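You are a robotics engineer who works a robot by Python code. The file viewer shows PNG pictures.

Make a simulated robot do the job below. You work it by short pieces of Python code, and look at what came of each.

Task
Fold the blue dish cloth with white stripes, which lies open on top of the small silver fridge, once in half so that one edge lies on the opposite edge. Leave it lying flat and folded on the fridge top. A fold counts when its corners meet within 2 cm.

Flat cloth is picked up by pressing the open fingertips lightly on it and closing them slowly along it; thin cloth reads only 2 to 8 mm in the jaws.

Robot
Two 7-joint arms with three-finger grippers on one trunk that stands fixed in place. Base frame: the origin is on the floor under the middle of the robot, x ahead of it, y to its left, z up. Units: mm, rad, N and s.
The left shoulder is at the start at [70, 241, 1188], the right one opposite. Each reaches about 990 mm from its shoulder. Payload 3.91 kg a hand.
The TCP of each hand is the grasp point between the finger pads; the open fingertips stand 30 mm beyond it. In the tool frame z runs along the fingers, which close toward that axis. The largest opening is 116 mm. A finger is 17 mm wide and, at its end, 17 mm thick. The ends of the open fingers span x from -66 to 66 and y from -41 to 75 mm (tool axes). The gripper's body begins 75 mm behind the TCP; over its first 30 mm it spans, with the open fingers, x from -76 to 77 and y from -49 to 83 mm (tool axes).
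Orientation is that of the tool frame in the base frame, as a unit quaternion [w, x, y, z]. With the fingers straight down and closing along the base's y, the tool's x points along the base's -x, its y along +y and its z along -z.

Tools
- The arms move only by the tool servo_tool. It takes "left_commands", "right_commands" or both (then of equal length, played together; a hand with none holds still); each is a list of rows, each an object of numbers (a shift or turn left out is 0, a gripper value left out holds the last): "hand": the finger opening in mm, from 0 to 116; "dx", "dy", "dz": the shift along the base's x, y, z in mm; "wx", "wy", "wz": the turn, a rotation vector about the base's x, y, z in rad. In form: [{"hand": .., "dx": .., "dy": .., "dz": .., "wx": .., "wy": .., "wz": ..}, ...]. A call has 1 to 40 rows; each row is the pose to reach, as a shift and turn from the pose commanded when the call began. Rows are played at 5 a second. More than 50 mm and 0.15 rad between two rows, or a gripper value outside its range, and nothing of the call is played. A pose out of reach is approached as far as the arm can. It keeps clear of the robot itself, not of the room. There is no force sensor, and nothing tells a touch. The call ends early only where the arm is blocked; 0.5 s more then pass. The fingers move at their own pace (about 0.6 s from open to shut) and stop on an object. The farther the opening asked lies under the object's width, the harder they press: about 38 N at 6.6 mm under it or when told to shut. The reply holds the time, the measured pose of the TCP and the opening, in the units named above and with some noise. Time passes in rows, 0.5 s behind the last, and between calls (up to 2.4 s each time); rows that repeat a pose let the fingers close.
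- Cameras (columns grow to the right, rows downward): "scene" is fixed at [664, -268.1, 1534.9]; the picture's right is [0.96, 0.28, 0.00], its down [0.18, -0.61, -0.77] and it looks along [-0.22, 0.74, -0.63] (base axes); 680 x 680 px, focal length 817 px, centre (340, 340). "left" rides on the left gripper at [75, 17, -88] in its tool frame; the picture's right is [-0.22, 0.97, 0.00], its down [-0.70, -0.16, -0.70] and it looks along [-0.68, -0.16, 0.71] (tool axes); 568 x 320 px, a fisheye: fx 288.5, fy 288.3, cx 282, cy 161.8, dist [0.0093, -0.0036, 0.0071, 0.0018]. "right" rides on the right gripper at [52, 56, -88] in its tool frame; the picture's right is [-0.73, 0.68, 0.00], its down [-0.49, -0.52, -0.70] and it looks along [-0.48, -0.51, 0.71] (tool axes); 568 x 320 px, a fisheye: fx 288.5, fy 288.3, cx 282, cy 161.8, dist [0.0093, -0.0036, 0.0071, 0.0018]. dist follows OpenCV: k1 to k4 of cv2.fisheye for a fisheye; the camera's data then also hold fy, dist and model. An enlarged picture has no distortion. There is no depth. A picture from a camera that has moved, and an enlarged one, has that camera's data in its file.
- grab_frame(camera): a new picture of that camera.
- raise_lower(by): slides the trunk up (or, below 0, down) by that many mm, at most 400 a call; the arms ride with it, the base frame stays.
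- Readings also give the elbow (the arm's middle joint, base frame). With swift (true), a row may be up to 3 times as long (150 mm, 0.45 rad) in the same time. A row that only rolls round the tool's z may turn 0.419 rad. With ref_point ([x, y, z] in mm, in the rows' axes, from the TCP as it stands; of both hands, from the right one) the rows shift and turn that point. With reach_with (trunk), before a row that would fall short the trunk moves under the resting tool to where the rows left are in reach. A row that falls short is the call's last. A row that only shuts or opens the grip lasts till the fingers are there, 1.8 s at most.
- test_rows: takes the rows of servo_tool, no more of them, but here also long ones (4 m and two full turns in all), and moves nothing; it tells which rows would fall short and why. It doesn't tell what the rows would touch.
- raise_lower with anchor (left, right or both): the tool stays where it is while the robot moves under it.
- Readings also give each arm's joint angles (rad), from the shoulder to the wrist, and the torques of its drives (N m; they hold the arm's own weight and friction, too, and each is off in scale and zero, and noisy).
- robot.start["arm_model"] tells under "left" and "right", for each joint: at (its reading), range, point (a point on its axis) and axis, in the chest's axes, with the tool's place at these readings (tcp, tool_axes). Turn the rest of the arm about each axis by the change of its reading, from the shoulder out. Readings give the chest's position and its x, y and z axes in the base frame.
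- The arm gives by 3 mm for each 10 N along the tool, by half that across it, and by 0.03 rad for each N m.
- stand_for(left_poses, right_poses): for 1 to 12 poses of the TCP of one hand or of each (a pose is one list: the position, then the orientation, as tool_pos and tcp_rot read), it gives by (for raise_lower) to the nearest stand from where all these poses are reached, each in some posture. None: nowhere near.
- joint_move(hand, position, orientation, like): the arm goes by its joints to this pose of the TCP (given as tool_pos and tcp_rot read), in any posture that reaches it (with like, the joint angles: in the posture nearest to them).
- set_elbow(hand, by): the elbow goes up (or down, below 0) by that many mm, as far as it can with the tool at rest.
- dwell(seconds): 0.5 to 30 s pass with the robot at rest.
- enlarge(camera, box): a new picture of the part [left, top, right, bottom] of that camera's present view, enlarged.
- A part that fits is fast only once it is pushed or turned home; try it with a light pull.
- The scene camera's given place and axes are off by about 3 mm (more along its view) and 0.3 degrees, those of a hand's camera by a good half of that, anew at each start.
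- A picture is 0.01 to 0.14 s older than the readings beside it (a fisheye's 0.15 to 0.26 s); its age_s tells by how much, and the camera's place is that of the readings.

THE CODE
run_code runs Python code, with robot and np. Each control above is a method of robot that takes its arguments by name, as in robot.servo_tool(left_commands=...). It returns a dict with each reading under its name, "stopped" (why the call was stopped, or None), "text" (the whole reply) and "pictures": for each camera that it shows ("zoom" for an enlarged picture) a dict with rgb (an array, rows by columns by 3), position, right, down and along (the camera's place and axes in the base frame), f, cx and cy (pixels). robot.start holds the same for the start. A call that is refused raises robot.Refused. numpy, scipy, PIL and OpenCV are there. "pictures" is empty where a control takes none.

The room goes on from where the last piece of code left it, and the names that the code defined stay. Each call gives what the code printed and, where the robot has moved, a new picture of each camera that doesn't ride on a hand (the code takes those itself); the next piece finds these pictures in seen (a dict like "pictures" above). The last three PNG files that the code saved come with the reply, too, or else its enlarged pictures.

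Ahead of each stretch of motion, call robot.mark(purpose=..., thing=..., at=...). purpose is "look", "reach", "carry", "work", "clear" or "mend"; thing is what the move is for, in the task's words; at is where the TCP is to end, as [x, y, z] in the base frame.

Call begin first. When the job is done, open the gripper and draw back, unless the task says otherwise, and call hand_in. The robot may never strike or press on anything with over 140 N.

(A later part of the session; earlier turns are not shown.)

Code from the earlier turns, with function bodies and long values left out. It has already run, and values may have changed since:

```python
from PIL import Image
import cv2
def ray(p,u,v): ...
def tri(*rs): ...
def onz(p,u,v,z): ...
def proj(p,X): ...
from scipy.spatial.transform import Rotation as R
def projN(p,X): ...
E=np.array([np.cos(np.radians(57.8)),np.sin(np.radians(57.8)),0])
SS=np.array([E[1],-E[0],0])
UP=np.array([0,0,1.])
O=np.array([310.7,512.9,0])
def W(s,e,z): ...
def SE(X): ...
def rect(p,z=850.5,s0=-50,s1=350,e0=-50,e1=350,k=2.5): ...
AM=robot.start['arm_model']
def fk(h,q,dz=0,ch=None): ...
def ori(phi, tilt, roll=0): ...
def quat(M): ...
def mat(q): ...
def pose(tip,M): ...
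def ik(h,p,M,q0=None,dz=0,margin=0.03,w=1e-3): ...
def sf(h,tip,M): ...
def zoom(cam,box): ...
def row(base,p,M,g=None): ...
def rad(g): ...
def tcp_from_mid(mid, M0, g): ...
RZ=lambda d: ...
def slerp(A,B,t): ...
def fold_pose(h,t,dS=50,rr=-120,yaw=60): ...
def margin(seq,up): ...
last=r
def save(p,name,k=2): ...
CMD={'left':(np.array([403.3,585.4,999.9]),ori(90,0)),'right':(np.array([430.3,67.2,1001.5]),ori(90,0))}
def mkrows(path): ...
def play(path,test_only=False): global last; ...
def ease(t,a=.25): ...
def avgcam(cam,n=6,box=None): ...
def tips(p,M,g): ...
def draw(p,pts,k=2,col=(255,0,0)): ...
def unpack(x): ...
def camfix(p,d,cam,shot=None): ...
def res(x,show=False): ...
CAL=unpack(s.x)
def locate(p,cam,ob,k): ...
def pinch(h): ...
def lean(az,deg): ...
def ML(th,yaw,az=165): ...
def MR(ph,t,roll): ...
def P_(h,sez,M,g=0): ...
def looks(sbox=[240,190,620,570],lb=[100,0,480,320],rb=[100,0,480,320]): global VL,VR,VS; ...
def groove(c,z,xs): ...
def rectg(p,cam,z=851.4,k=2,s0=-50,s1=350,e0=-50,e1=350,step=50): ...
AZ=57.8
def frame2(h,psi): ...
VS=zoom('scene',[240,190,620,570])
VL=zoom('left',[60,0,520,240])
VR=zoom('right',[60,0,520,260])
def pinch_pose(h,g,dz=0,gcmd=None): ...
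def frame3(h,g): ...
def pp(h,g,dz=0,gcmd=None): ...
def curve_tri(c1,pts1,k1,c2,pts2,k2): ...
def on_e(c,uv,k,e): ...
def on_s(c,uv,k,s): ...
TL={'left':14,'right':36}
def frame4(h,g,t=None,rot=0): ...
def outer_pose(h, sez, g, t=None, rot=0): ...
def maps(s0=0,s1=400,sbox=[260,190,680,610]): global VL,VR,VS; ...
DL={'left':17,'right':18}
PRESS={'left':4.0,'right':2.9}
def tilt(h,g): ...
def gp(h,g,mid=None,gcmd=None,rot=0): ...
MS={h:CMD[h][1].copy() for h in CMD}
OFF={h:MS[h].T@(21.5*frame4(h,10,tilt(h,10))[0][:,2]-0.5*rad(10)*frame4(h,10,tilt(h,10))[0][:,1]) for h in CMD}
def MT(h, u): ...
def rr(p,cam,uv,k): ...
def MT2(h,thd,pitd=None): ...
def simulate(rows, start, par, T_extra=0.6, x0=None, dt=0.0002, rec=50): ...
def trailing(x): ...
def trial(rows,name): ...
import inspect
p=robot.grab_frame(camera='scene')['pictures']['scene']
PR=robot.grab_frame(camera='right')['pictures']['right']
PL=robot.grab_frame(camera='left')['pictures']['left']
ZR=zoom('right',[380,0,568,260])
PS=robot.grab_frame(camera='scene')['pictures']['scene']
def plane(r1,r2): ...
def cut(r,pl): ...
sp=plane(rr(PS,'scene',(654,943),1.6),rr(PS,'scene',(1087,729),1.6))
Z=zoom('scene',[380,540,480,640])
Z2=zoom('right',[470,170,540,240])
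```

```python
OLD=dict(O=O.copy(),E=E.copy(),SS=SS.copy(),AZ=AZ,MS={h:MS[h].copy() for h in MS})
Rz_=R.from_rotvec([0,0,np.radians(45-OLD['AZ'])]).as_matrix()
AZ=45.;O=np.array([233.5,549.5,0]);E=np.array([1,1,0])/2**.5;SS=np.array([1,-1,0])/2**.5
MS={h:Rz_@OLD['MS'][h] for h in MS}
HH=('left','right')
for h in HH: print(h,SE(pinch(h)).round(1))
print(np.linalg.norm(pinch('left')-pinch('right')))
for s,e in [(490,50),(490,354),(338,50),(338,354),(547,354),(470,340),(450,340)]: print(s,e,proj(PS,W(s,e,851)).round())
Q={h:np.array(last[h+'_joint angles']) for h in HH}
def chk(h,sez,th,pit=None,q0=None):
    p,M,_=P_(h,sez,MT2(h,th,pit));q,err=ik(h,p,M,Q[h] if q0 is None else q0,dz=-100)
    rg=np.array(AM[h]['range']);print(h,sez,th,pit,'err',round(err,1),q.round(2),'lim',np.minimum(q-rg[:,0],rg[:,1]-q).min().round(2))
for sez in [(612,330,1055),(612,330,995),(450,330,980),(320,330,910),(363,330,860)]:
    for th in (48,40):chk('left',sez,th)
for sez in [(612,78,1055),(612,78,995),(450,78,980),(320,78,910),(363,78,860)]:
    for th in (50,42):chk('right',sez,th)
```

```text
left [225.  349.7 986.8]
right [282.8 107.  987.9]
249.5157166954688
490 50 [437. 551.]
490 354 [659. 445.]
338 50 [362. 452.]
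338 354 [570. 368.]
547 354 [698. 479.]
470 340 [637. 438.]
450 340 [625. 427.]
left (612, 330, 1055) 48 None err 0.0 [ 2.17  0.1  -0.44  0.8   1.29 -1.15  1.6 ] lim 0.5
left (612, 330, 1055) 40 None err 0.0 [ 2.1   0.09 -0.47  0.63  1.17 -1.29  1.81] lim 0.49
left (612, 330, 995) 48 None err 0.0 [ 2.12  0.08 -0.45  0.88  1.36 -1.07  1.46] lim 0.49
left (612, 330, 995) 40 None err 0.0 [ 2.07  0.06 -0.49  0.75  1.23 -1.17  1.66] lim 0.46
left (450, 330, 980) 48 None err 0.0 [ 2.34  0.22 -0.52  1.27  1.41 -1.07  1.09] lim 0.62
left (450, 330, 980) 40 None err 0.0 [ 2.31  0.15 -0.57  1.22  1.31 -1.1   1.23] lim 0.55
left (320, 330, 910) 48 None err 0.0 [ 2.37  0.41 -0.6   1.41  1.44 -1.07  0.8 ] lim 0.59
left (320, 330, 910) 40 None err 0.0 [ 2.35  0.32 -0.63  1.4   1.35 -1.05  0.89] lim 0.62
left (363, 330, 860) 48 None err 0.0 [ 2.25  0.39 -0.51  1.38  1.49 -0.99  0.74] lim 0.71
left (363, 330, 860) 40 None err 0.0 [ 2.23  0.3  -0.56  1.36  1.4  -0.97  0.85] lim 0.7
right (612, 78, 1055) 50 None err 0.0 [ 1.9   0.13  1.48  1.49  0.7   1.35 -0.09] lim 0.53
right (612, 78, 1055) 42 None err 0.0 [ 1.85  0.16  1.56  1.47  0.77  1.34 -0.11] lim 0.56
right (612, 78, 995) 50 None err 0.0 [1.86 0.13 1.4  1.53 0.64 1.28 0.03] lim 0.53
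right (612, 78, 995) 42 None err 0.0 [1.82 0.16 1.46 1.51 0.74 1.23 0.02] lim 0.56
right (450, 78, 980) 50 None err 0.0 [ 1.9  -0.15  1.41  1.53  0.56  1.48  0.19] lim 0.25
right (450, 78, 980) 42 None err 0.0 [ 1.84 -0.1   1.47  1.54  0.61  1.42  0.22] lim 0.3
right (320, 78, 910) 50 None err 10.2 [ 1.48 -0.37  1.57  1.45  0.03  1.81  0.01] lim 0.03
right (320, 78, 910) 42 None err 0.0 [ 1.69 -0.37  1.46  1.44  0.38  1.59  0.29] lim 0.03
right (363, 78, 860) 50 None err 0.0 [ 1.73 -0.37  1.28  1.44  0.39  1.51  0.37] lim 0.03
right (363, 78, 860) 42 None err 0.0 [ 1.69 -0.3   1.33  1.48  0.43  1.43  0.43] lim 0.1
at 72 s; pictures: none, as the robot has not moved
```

```python
from scipy.interpolate import CubicSpline
def curve(wp,n,a=.25):
    wp=np.array(wp,float);d=np.r_[0,np.cumsum(np.linalg.norm(np.diff(wp,axis=0),axis=1))]
    cs=CubicSpline(d,wp,bc_type='natural');u=np.linspace(0,d[-1],600);X=cs(u)
    al=np.r_[0,np.cumsum(np.linalg.norm(np.diff(X,axis=0),axis=1))]
    f=ease(np.arange(1,n+1)/n,a)
    return cs(np.interp(f*al[-1],al,u)),f
sm=lambda t:(lambda t:t*t*(3-2*t))(np.clip(t,0,1))
def both(c,dl,w,th,dz=(-.55,.55),ds=(-1.3,1.3)):
    Rz=R.from_rotvec([0,0,np.radians(dl)]).as_matrix();out={}
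    for i,h in enumerate(HH):
        X=W(*c)+Rz@((w/2 if i==0 else -w/2)*E+ds[i]*SS+dz[i]*UP);M=Rz@MT2(h,th[i])
        out[h]=(X-M@OFF[h],M,0)
    return out
c0=SE((pinch('left')+pinch('right'))/2)
b=both(c0,12.8,249.5,(44,42));print([ (b[h][0]-CMD[h][0]).round(2) for h in HH],[R.from_matrix(b[h][1]@CMD[h][1].T).magnitude() for h in HH])
C,f=curve([c0,(300,226,1020),(360,221,1047),(440,213,1061),(535,206,1064),(595,204,1056),(614,204,1036),(616,204,1012)],16)
path={h:[] for h in HH}
for c,t in zip(C,f):
    u=sm(t/.75);v=sm(t/.35)
    b=both(c,12.8*(1-u),249.5+2.5*u,(44+4*v,42+9*v))
    for h in HH:path[h].append(b[h])
print(C.round())
robot.mark(purpose='mend',thing='blue dish cloth: free the hooked edge and hang it past the edge of the fridge top',at=[float(x) for x in path['right'][-1][0]])
r=play(path)
if r: looks(sbox=[280,230,680,630],lb=[40,0,528,320],rb=[40,0,528,320])
```

```text
[array([-0.01,  0.01,  0.  ]), array([ 0.01, -0.01, -0.  ])] [1.719126252067362e-16, 2.1139774138253022e-16]
[[ 257.  228.  990.]
 [ 268.  228.  998.]
 [ 285.  227. 1010.]
 [ 311.  225. 1026.]
 [ 342.  223. 1041.]
 [ 375.  220. 1051.]
 [ 408.  216. 1058.]
 [ 442.  213. 1061.]
 [ 477.  210. 1063.]
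 [ 511.  207. 1063.]
 [ 545.  205. 1064.]
 [ 580.  204. 1062.]
 [ 606.  204. 1048.]
 [ 616.  204. 1029.]
 [ 616.  204. 1016.]
 [ 616.  204. 1012.]]
left 16 rows, max step [3.8817e+01 3.8000e-02]
right 16 rows, max step [34.362  0.061]
every row is in reach
time_s: 76.0
left_tool_pos: [890.4, 359.1, 1027.0]
left_tcp_rot: [-0.046, 0.769, -0.528, 0.358]
left_finger_gap: 8.3
left_joint angles: [2.159, 0.073, -0.456, 0.897, 1.353, -1.084, 1.489]
left_joint torques: [29.24, -3.84, -2.24, -11.21, 0.65, 0.28, 0.06]
left_elbow: [395.4, 279.6, 1268.5]
right_tool_pos: [705.0, 168.1, 1026.4]
right_tcp_rot: [0.136, 0.728, 0.532, 0.411]
right_finger_gap: 8.3
right_joint angles: [1.855, 0.147, 1.449, 1.552, 0.618, 1.34, -0.031]
right_joint torques: [25.45, 1.81, 13.37, -4.34, -1.04, -0.58, 0.17]
right_elbow: [425.0, -263.3, 1187.2]
left joints allow a turn about the tool's z of: [4.538, -1.396]
right joints allow a turn about the tool's z of: [4.189, -3.491]
trunk travel left (down, up): [-625.0, 215.0]
chest position: [6.0, 2.3, 1087.5]
chest axes: [[1.0, -0.0001, -0.0051], [0.0001, 1.0, -0.0013], [0.0051, 0.0013, 1.0]]
left pos err [ 0.2 -2.1  1. ] rot err [-0.004 -0.001 -0.   ]
right pos err [-2.4 -1.5 -0. ] rot err [0.001 0.005 0.001]
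at 77 s; pictures: scene, s.png, zl.png, zr.png
```

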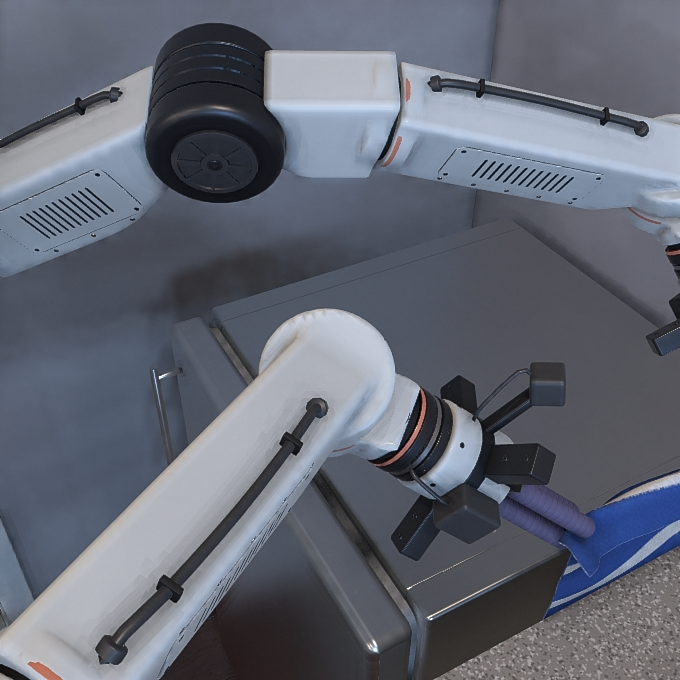

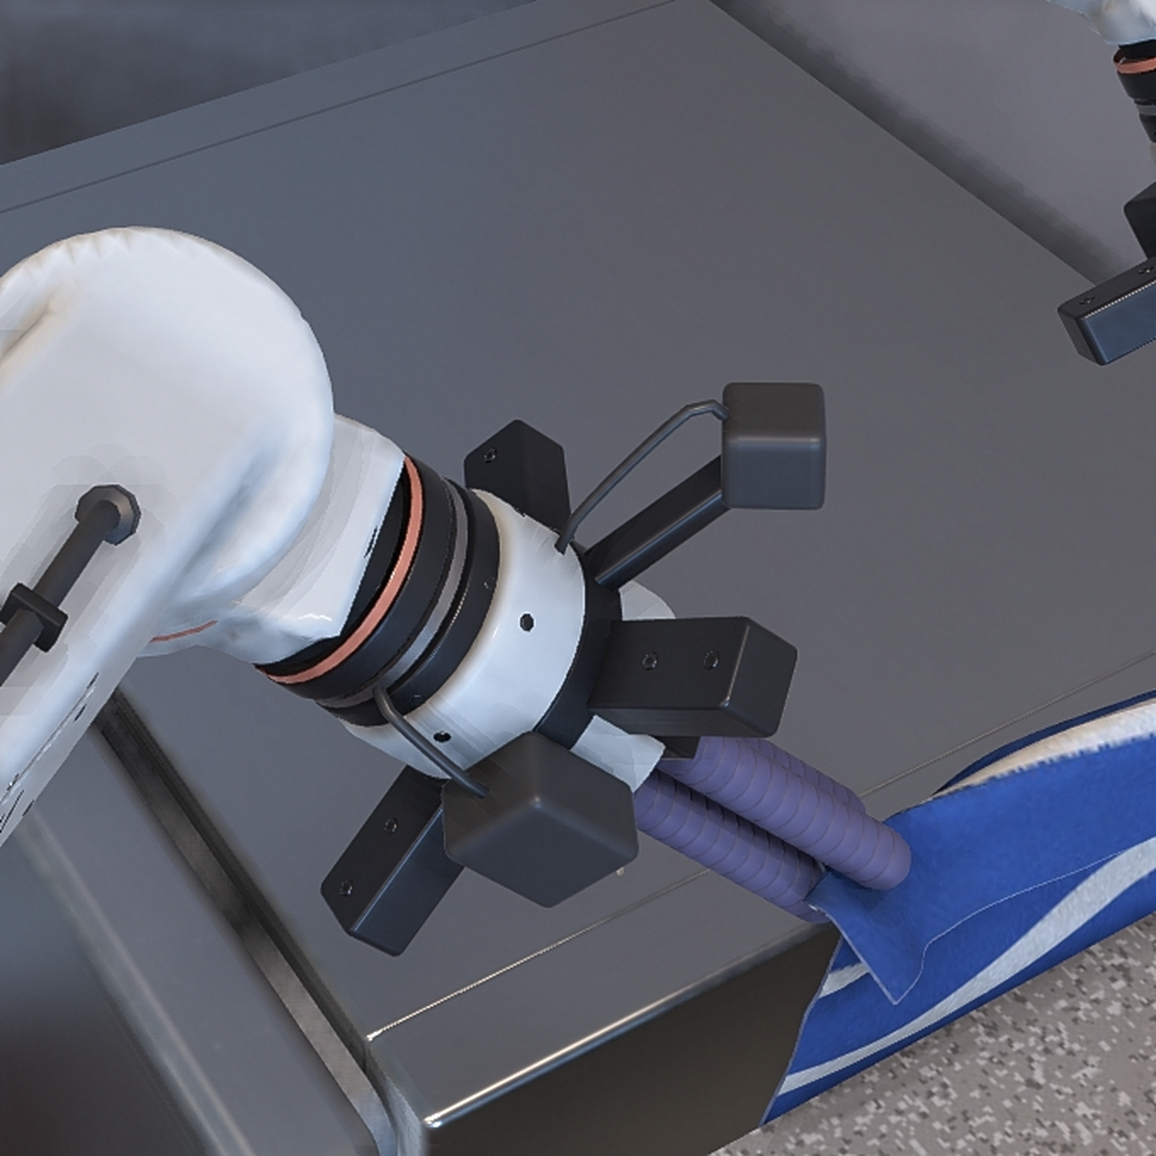

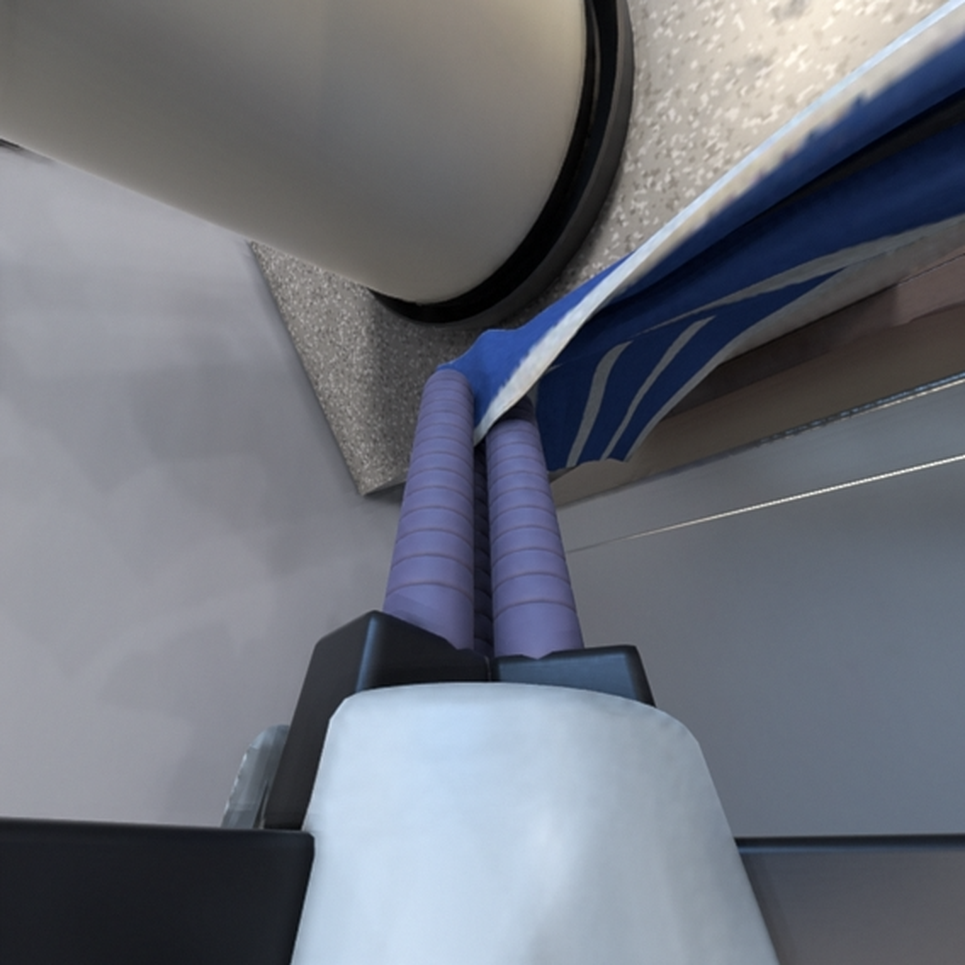

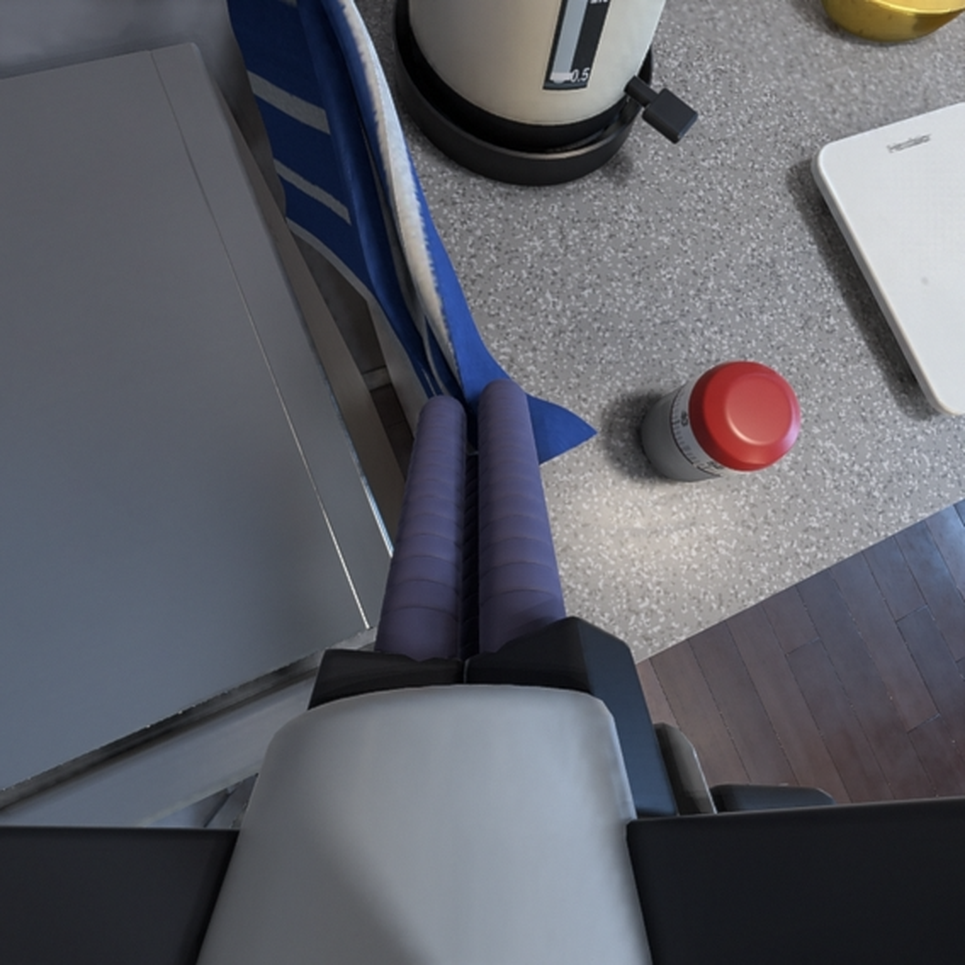

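```python
for uv in [(396,50),(410,110),(450,160),(520,184),(600,165)]:
    o,d=rr(VR,'right',uv,1.7);print('kettle base',SE(o+d*(904-o[2])/d[2]).round())
for uv in [(635,60),(600,225),(500,315),(400,315)]:
    o,d=rr(VL,'left',uv,1.7);print('kettle base L',SE(o+d*(904-o[2])/d[2]).round())
X,er=tri(rr(VR,'right',(287,222),1.7),rr(VL,'left',(628,462),1.7));print('corner B',SE(X).round(),er)
src=inspect.getsource(simulate).replace('def simulate(rows,start,par,T_extra=.6,x0=None,dt=2e-4,rec=50):','def sim2(rows,start,par,T_extra=.6,x0=None,dt=2e-4,rec=50,clamp=None,kc=1):')
src=src.replace("Mp=np.pad(Mo,((0,0),(1,1)));","Mp=np.pad(Mo,((0,0),(1,1)))\n        if clamp is not None: Mp[:,0]=kc*B[:,0]*(np.arctan2(u[:,0,0],-u[:,0,1])-np.radians(np.interp(k*dt-.25,ts,clamp)))/h[:,0]\n        ")
exec(src)
PAR2=[(c,0,mu,3,.11,194) for c in (18,24,30) for mu in (.4,.9)]
def draw2(o,name,every=20,s0=250,s1=600):
    ims=[]
    for j in range(o.shape[1]):
        im=np.full((150*2+10,(s1-s0)*2,3),255,np.uint8)
        idx=list(range(0,len(o),every))+[len(o)-1]
        for k in idx:
            pts=np.c_[(o[k,j,:,0]-s0)*2,300-o[k,j,:,1]*2].astype(np.int32);t=k/len(o)
            cv2.polylines(im,[pts],False,(int(255*t),0,int(255*(1-t))),2 if k==idx[-1] else 1,cv2.LINE_AA)
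        ims.append(im)
    Image.fromarray(np.vstack([np.hstack(ims[i:i+2]) for i in range(0,len(ims),2)])).save(name)
x0=np.zeros((len(PAR2),16,2));hh=194/15
for i in range(16):
    x0[:,i]=(430+i*hh*np.sqrt(1-(125/194)**2),125*(1-i/15))
rows=[(405,122),(382,114),(365,100),(355,82),(350,64),(350,46),(353,30),(358,18),(360,12)]
o=sim2(rows,(430,125),PAR2,x0=x0,dt=3e-4,rec=33);draw2(o,'a.png');print(o[-1,:,-1,0].round(),o[-1,:,:,0].min(1).round())
o=sim2(rows,(430,125),PAR2,x0=x0,dt=3e-4,rec=33,clamp=[45,45,45,42,35,25,15,5,0,0]);draw2(o,'b.png');print(o[-1,:,-1,0].round(),o[-1,:,:,0].min(1).round())
```

```text
kettle base [688. 389. 904.]
kettle base [679. 339. 904.]
kettle base [692. 293. 904.]
kettle base [734. 261. 904.]
kettle base [799. 258. 904.]
kettle base L [737. 249. 904.]
kettle base L [688. 287. 904.]
kettle base L [682. 355. 904.]
kettle base L [728. 426. 904.]
corner B [564. 336. 847.] [0.7, 0.7]
[488. 510. 493. 511. 499. 511.] [333. 342. 336. 343. 336. 343.]
[491. 511. 498. 512. 508. 513.] [334. 343. 334. 343. 340. 344.]
at 77 s; pictures: a.png, b.png
```

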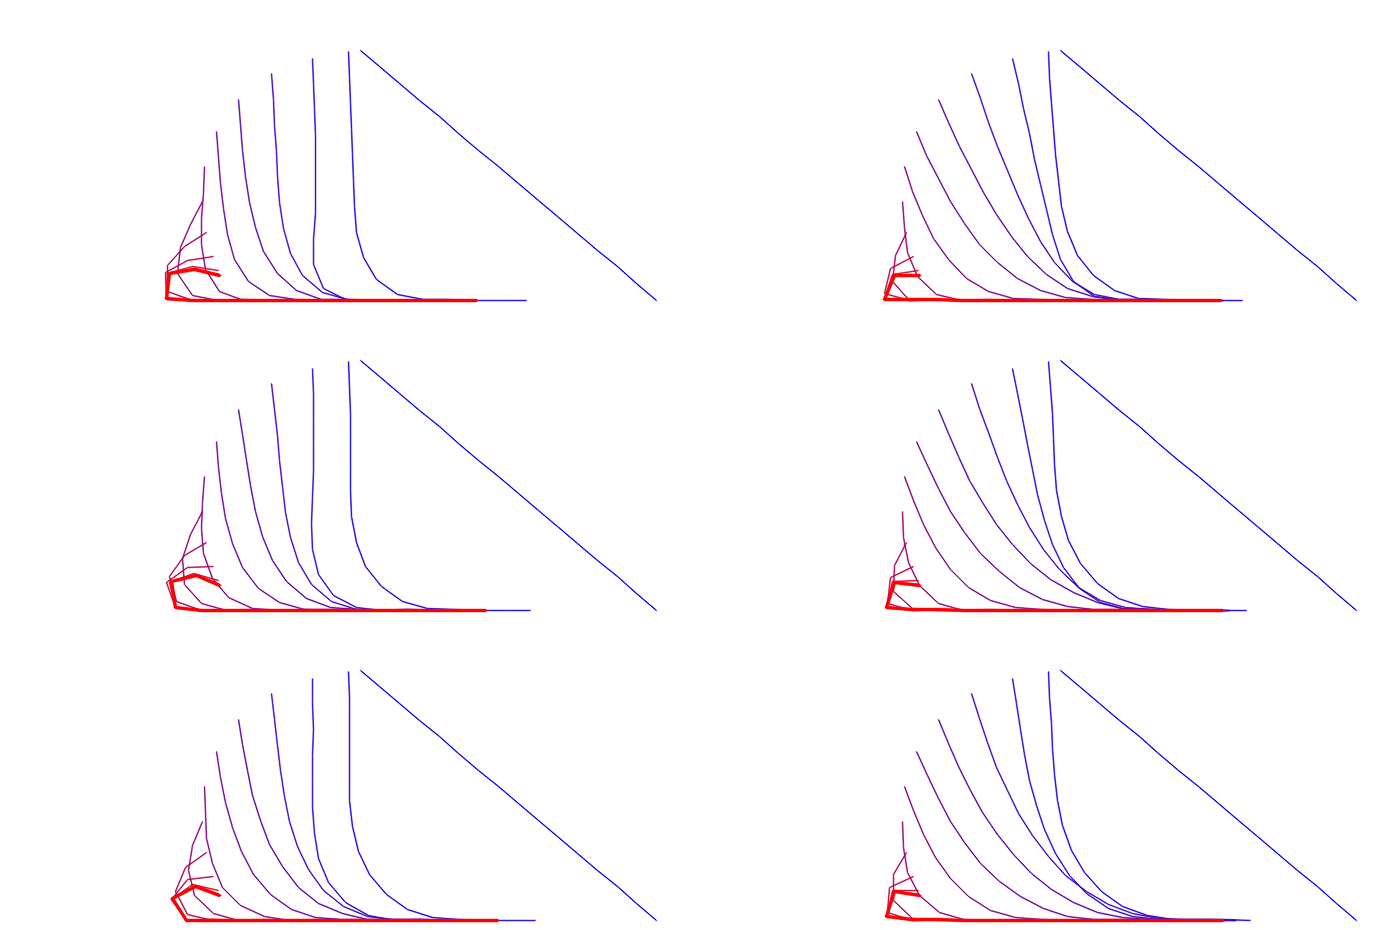

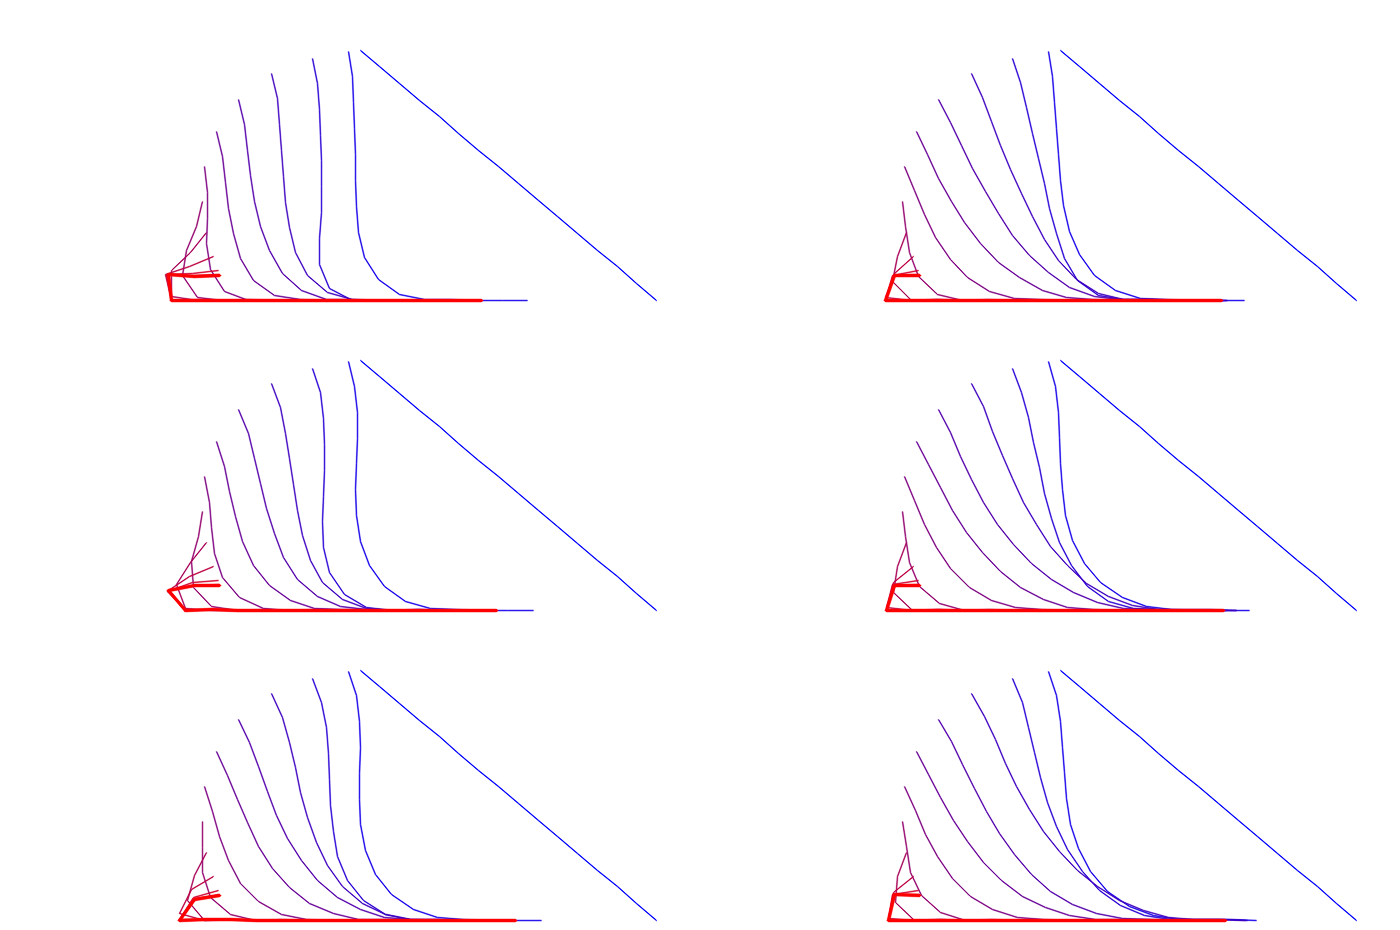

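```python
c0=SE((pinch('left')+pinch('right'))/2)
C,f=curve([c0,(611,204,990),(594,204,973),(550,204,966),(480,204,968),(410,204,967),(375,204,961),(356,204,950)],16)
path={h:[] for h in HH}
for c,t in zip(C,f):
    v=sm((t-.45)/.55)
    b=both(c,0,252,(48-8*v,51-13*v))
    for h in HH:path[h].append(b[h])
print(C.round())
robot.mark(purpose='work',thing='blue dish cloth: draw it back over the fridge top to lay its lower half flat',at=[float(x) for x in path['right'][-1][0]])
r=play(path)
if r: looks(sbox=[280,210,680,610],lb=[40,0,528,320],rb=[40,0,528,320])
```

```text
[[ 616.  204. 1009.]
 [ 614.  204. 1000.]
 [ 609.  204.  986.]
 [ 593.  204.  972.]
 [ 570.  204.  966.]
 [ 546.  204.  966.]
 [ 521.  204.  967.]
 [ 497.  204.  968.]
 [ 473.  204.  968.]
 [ 449.  204.  968.]
 [ 425.  204.  968.]
 [ 401.  204.  966.]
 [ 380.  204.  963.]
 [ 366.  204.  957.]
 [ 359.  204.  952.]
 [ 356.  204.  950.]]
left 16 rows, max step [24.158  0.031]
right 16 rows, max step [24.158  0.051]
every row is in reach
time_s: 80.5
left_tool_pos: [708.1, 542.6, 967.0]
left_tcp_rot: [-0.059, 0.784, -0.545, 0.291]
left_finger_gap: 8.3
left_joint angles: [2.391, 0.243, -0.632, 1.384, 1.321, -1.082, 1.014]
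left_joint torques: [23.44, -11.69, -2.28, -10.05, 0.69, 0.09, 0.03]
left_elbow: [331.3, 348.0, 1330.2]
right_tool_pos: [524.3, 349.7, 967.0]
right_tcp_rot: [0.038, 0.766, 0.506, 0.393]
right_finger_gap: 8.3
right_joint angles: [1.789, -0.251, 1.499, 1.518, 0.536, 1.506, 0.321]
right_joint torques: [19.21, 3.03, 13.41, -3.19, -1.05, -0.63, 0.27]
right_elbow: [410.7, -119.2, 1164.7]
left joints allow a turn about the tool's z of: [5.061, -1.92]
right joints allow a turn about the tool's z of: [3.142, -2.443]
trunk travel left (down, up): [-625.0, 215.0]
chest position: [4.7, 3.1, 1086.7]
chest axes: [[1.0, 0.0, -0.0042], [0.0, 1.0, -0.0026], [0.0042, 0.0026, 1.0]]
left pos err [ 0.2 -0.9  0.8] rot err [-0.001  0.002  0.005]
right pos err [-1.8 -1.3 -0.1] rot err [-0.004 -0.001 -0.001]
at 81 s; pictures: scene, s.png, zl.png, zr.png
```

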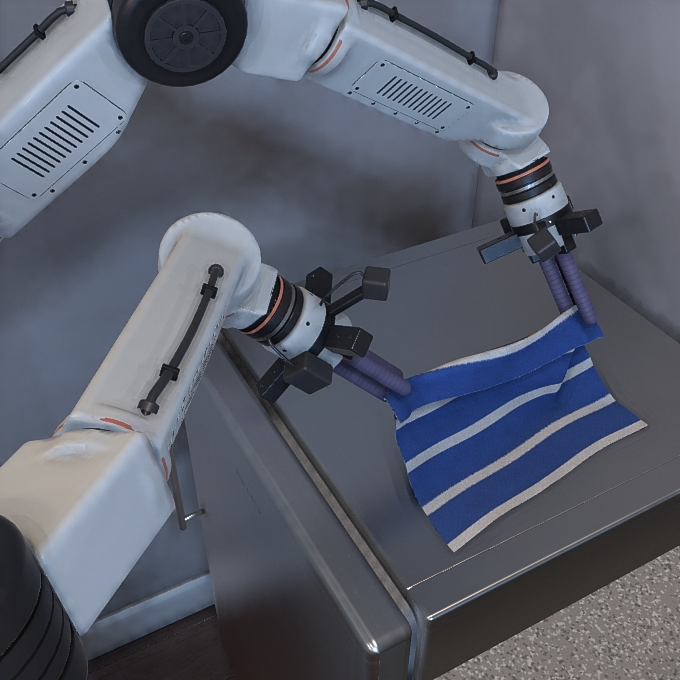

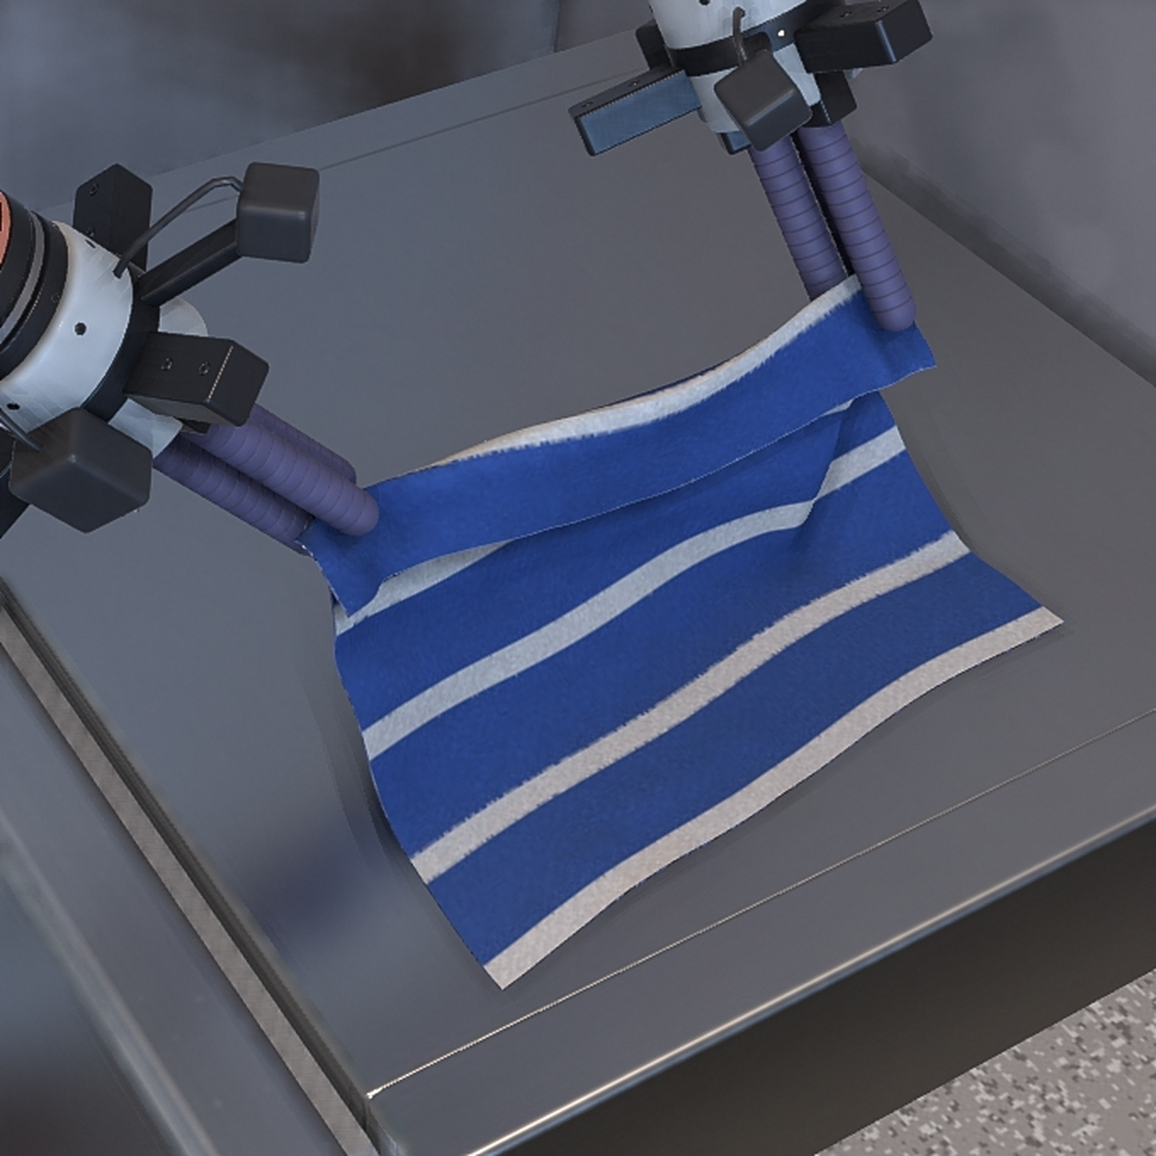

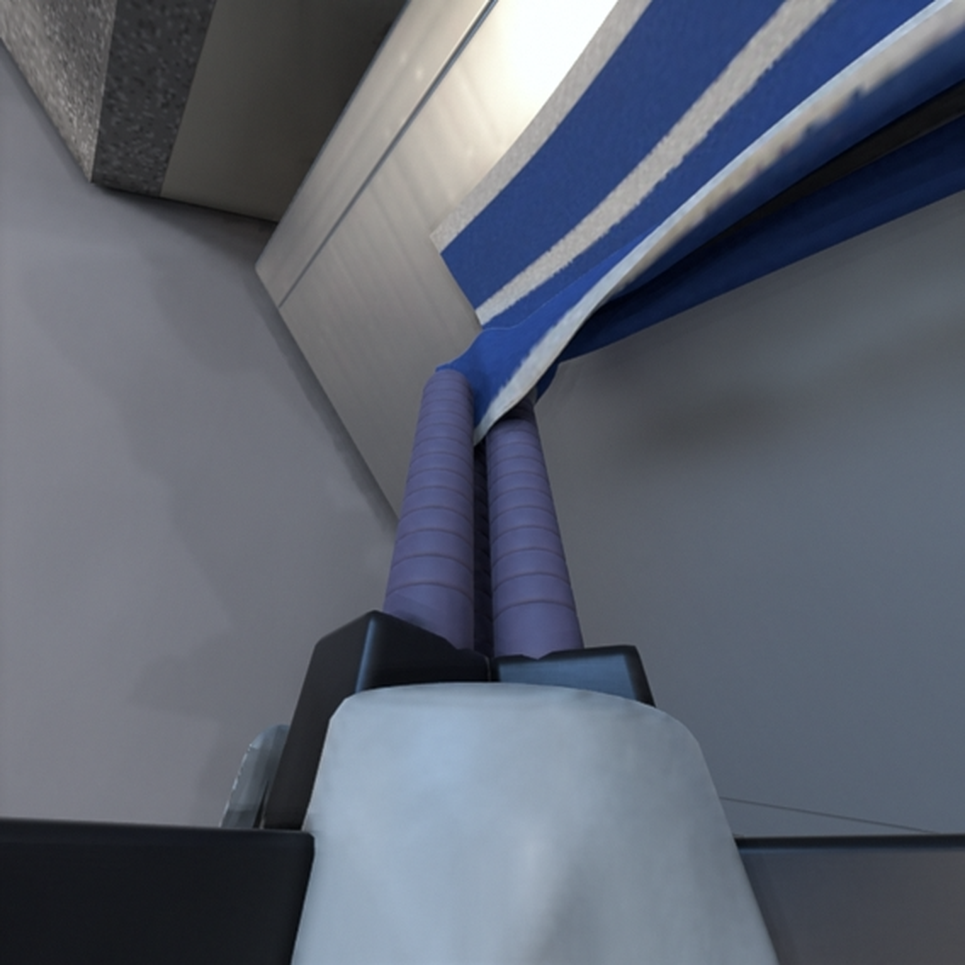

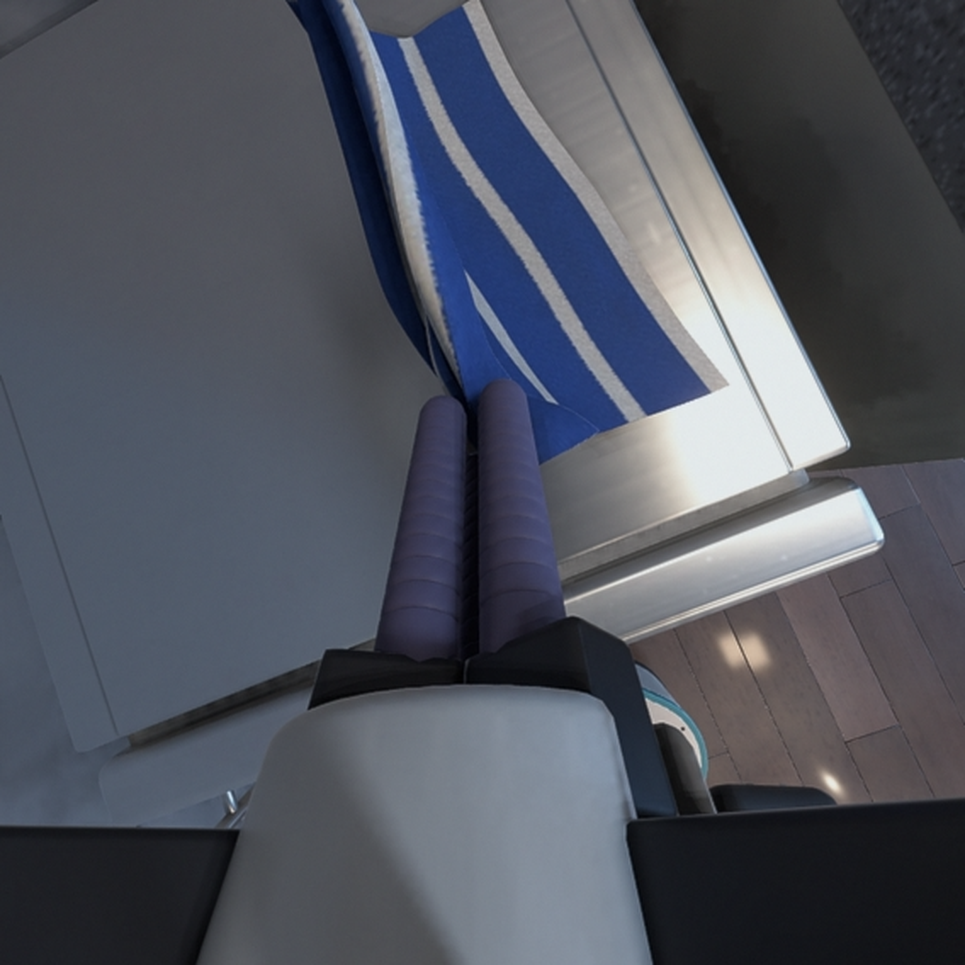

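```python
def gz(p,cam,uv,k=1.7,z=851.4):
    o,d=rr(p,cam,uv,k);return SE(o+d*(z-o[2])/d[2]).round(1)
def tr2(*a):
    X,er=tri(*[rr({'s':VS,'l':VL,'r':VR}[c],{'s':'scene','l':'left','r':'right'}[c],uv,1.7) for c,uv in a]);return SE(X).round(1),er
print('A',gz(VS,'scene',(503,990)),gz(VR,'right',(729,385)),tr2(('s',(503,990)),('r',(729,385))))
print('B',gz(VS,'scene',(1064,622)),gz(VL,'left',(430,236)),tr2(('s',(1064,622)),('l',(430,236))))
print('near 50.5',tr2(('s',(427,884)),('r',(646,416))))
print('far 50.5',tr2(('s',(970,550)),('r',(413,37))))
print('D',tr2(('s',(349,617)),('r',(599,433))))
print('C',tr2(('s',(935,366)),('l',(482,330))))
for h in HH:
    print(h,[SE(t).round(1) for t in tips(np.array(last[h+'_tool_pos']),mat(last[h+'_tcp_rot']),9.5)])
cS_=camfix(VS,CAL,'scene')
for nm,uv in [('101',(368,760)),('151.5',(337,636))]: print('near',nm,[on_e(cS_,uv,1.7,e) for e in (52,58,64)])
for nm,uv in [('101',(903,448))]: print('far',nm,[on_e(cS_,uv,1.7,e) for e in (340,346,352)])
Z=zoom('scene',[340,340,470,470]);save(Z,'a.png',1.4);Z=zoom('scene',[510,280,660,430]);save(Z,'b.png',1.4)
```

```text
A [497.7  63.5 851.4] [497.7  63.7 851.4] (array([497.7,  63.6, 851.4]), [0.1, 0.1])
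B [458.9 365.1 851.4] [458.8 364.5 851.4] (array([458.9, 364.7, 851.5]), [0.3, 0.3])
near 50.5 (array([446.7,  65.7, 851.5]), [0.1, 0.1])
far 50.5 (array([410.6, 359.2, 853.7]), [0.1, 0.1])
D (array([392.6,  60.7, 942.4]), [0.3, 0.3])
C (array([382.1, 330.8, 938.9]), [9.7, 9.7])
left [array([347.9, 323.8, 943.9]), array([344.6, 346.2, 947.5]), array([362.9, 335.6, 956.5])]
right [array([363. ,  81.7, 958.3]), array([350.8,  70.1, 942.7]), array([340.6,  86. , 955.7])]
near 101 [array([423.3,  52. , 902.6]), array([414.9,  58. , 890.9]), array([406.5,  64. , 879.3])]
near 151.5 [array([399.2,  52. , 943. ]), array([390.3,  58. , 932.1]), array([381.5,  64. , 921.2])]
far 101 [array([379.7, 340. , 894.6]), array([374.8, 346. , 888.4]), array([369.9, 352. , 882.1])]
at 81 s; pictures: a.png, b.png
```

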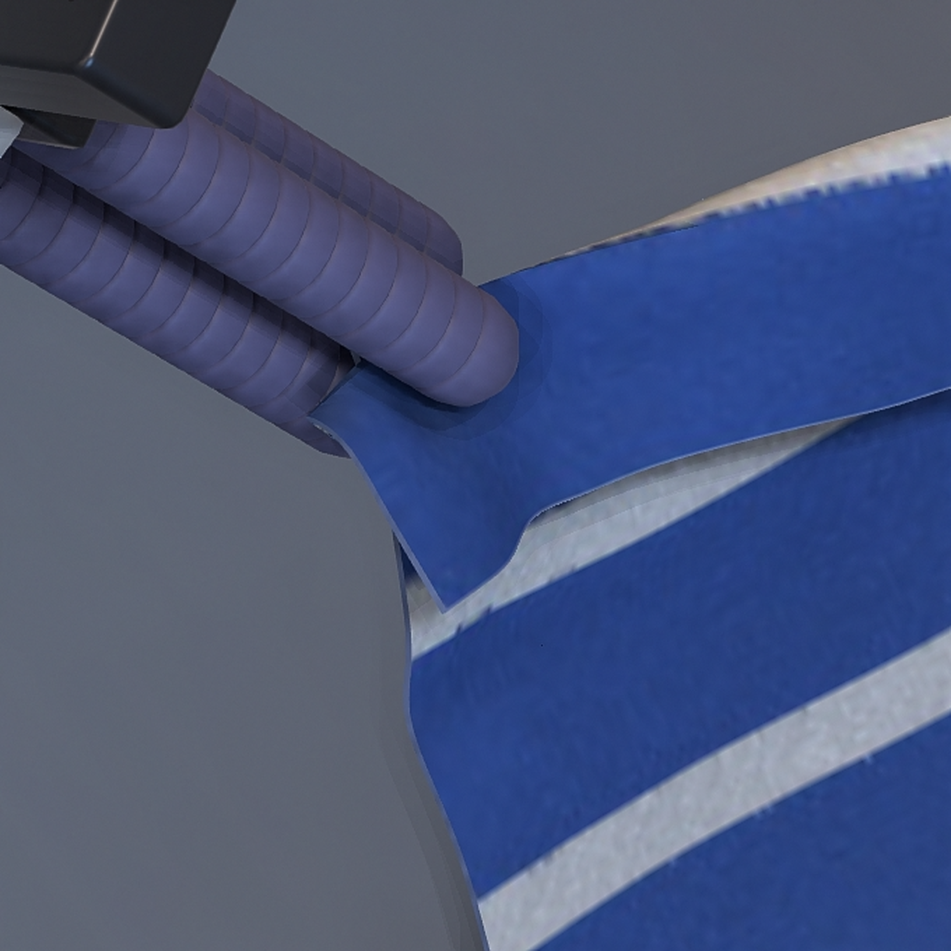

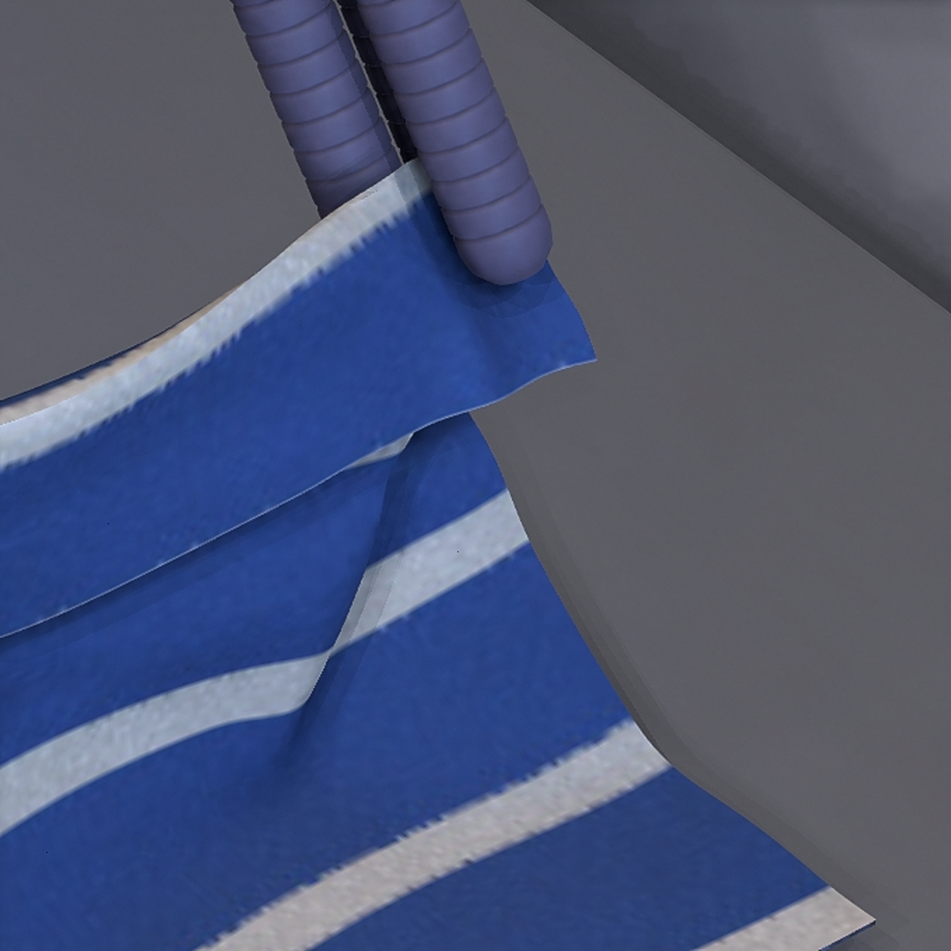

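```python
print('C',tr2(('s',(935,366)),('l',(437,370))))
for nm,uv in [('101 wr',(806,527)),('151.5 wr',(848,408))]: print('far',nm,[on_e(cS_,uv,1.7,e) for e in (305,315,325)])
Image.fromarray(np.hstack([rectg(VS,'scene',s0=300,s1=560,e0=20,e1=400,k=2.5),rectg(VR,'right',s0=300,s1=560,e0=20,e1=400,k=2.5)])).save('a.png')
Z=zoom('right',[190,0,370,180]);save(Z,'zr.png',1.7);Z2=zoom('left',[250,0,450,160]);save(Z2,'zl.png',1.7)
```

```text
C (array([376.9, 349.6, 932.5]), [0.1, 0.1])
far 101 wr [array([369.9, 305. , 857.8]), array([361.1, 315. , 846.1]), array([352.3, 325. , 834.4])]
far 151.5 wr [array([377.1, 305. , 928.5]), array([368.4, 315. , 918. ]), array([359.7, 325. , 907.5])]
at 81 s; pictures: a.png, zr.png, zl.png
```

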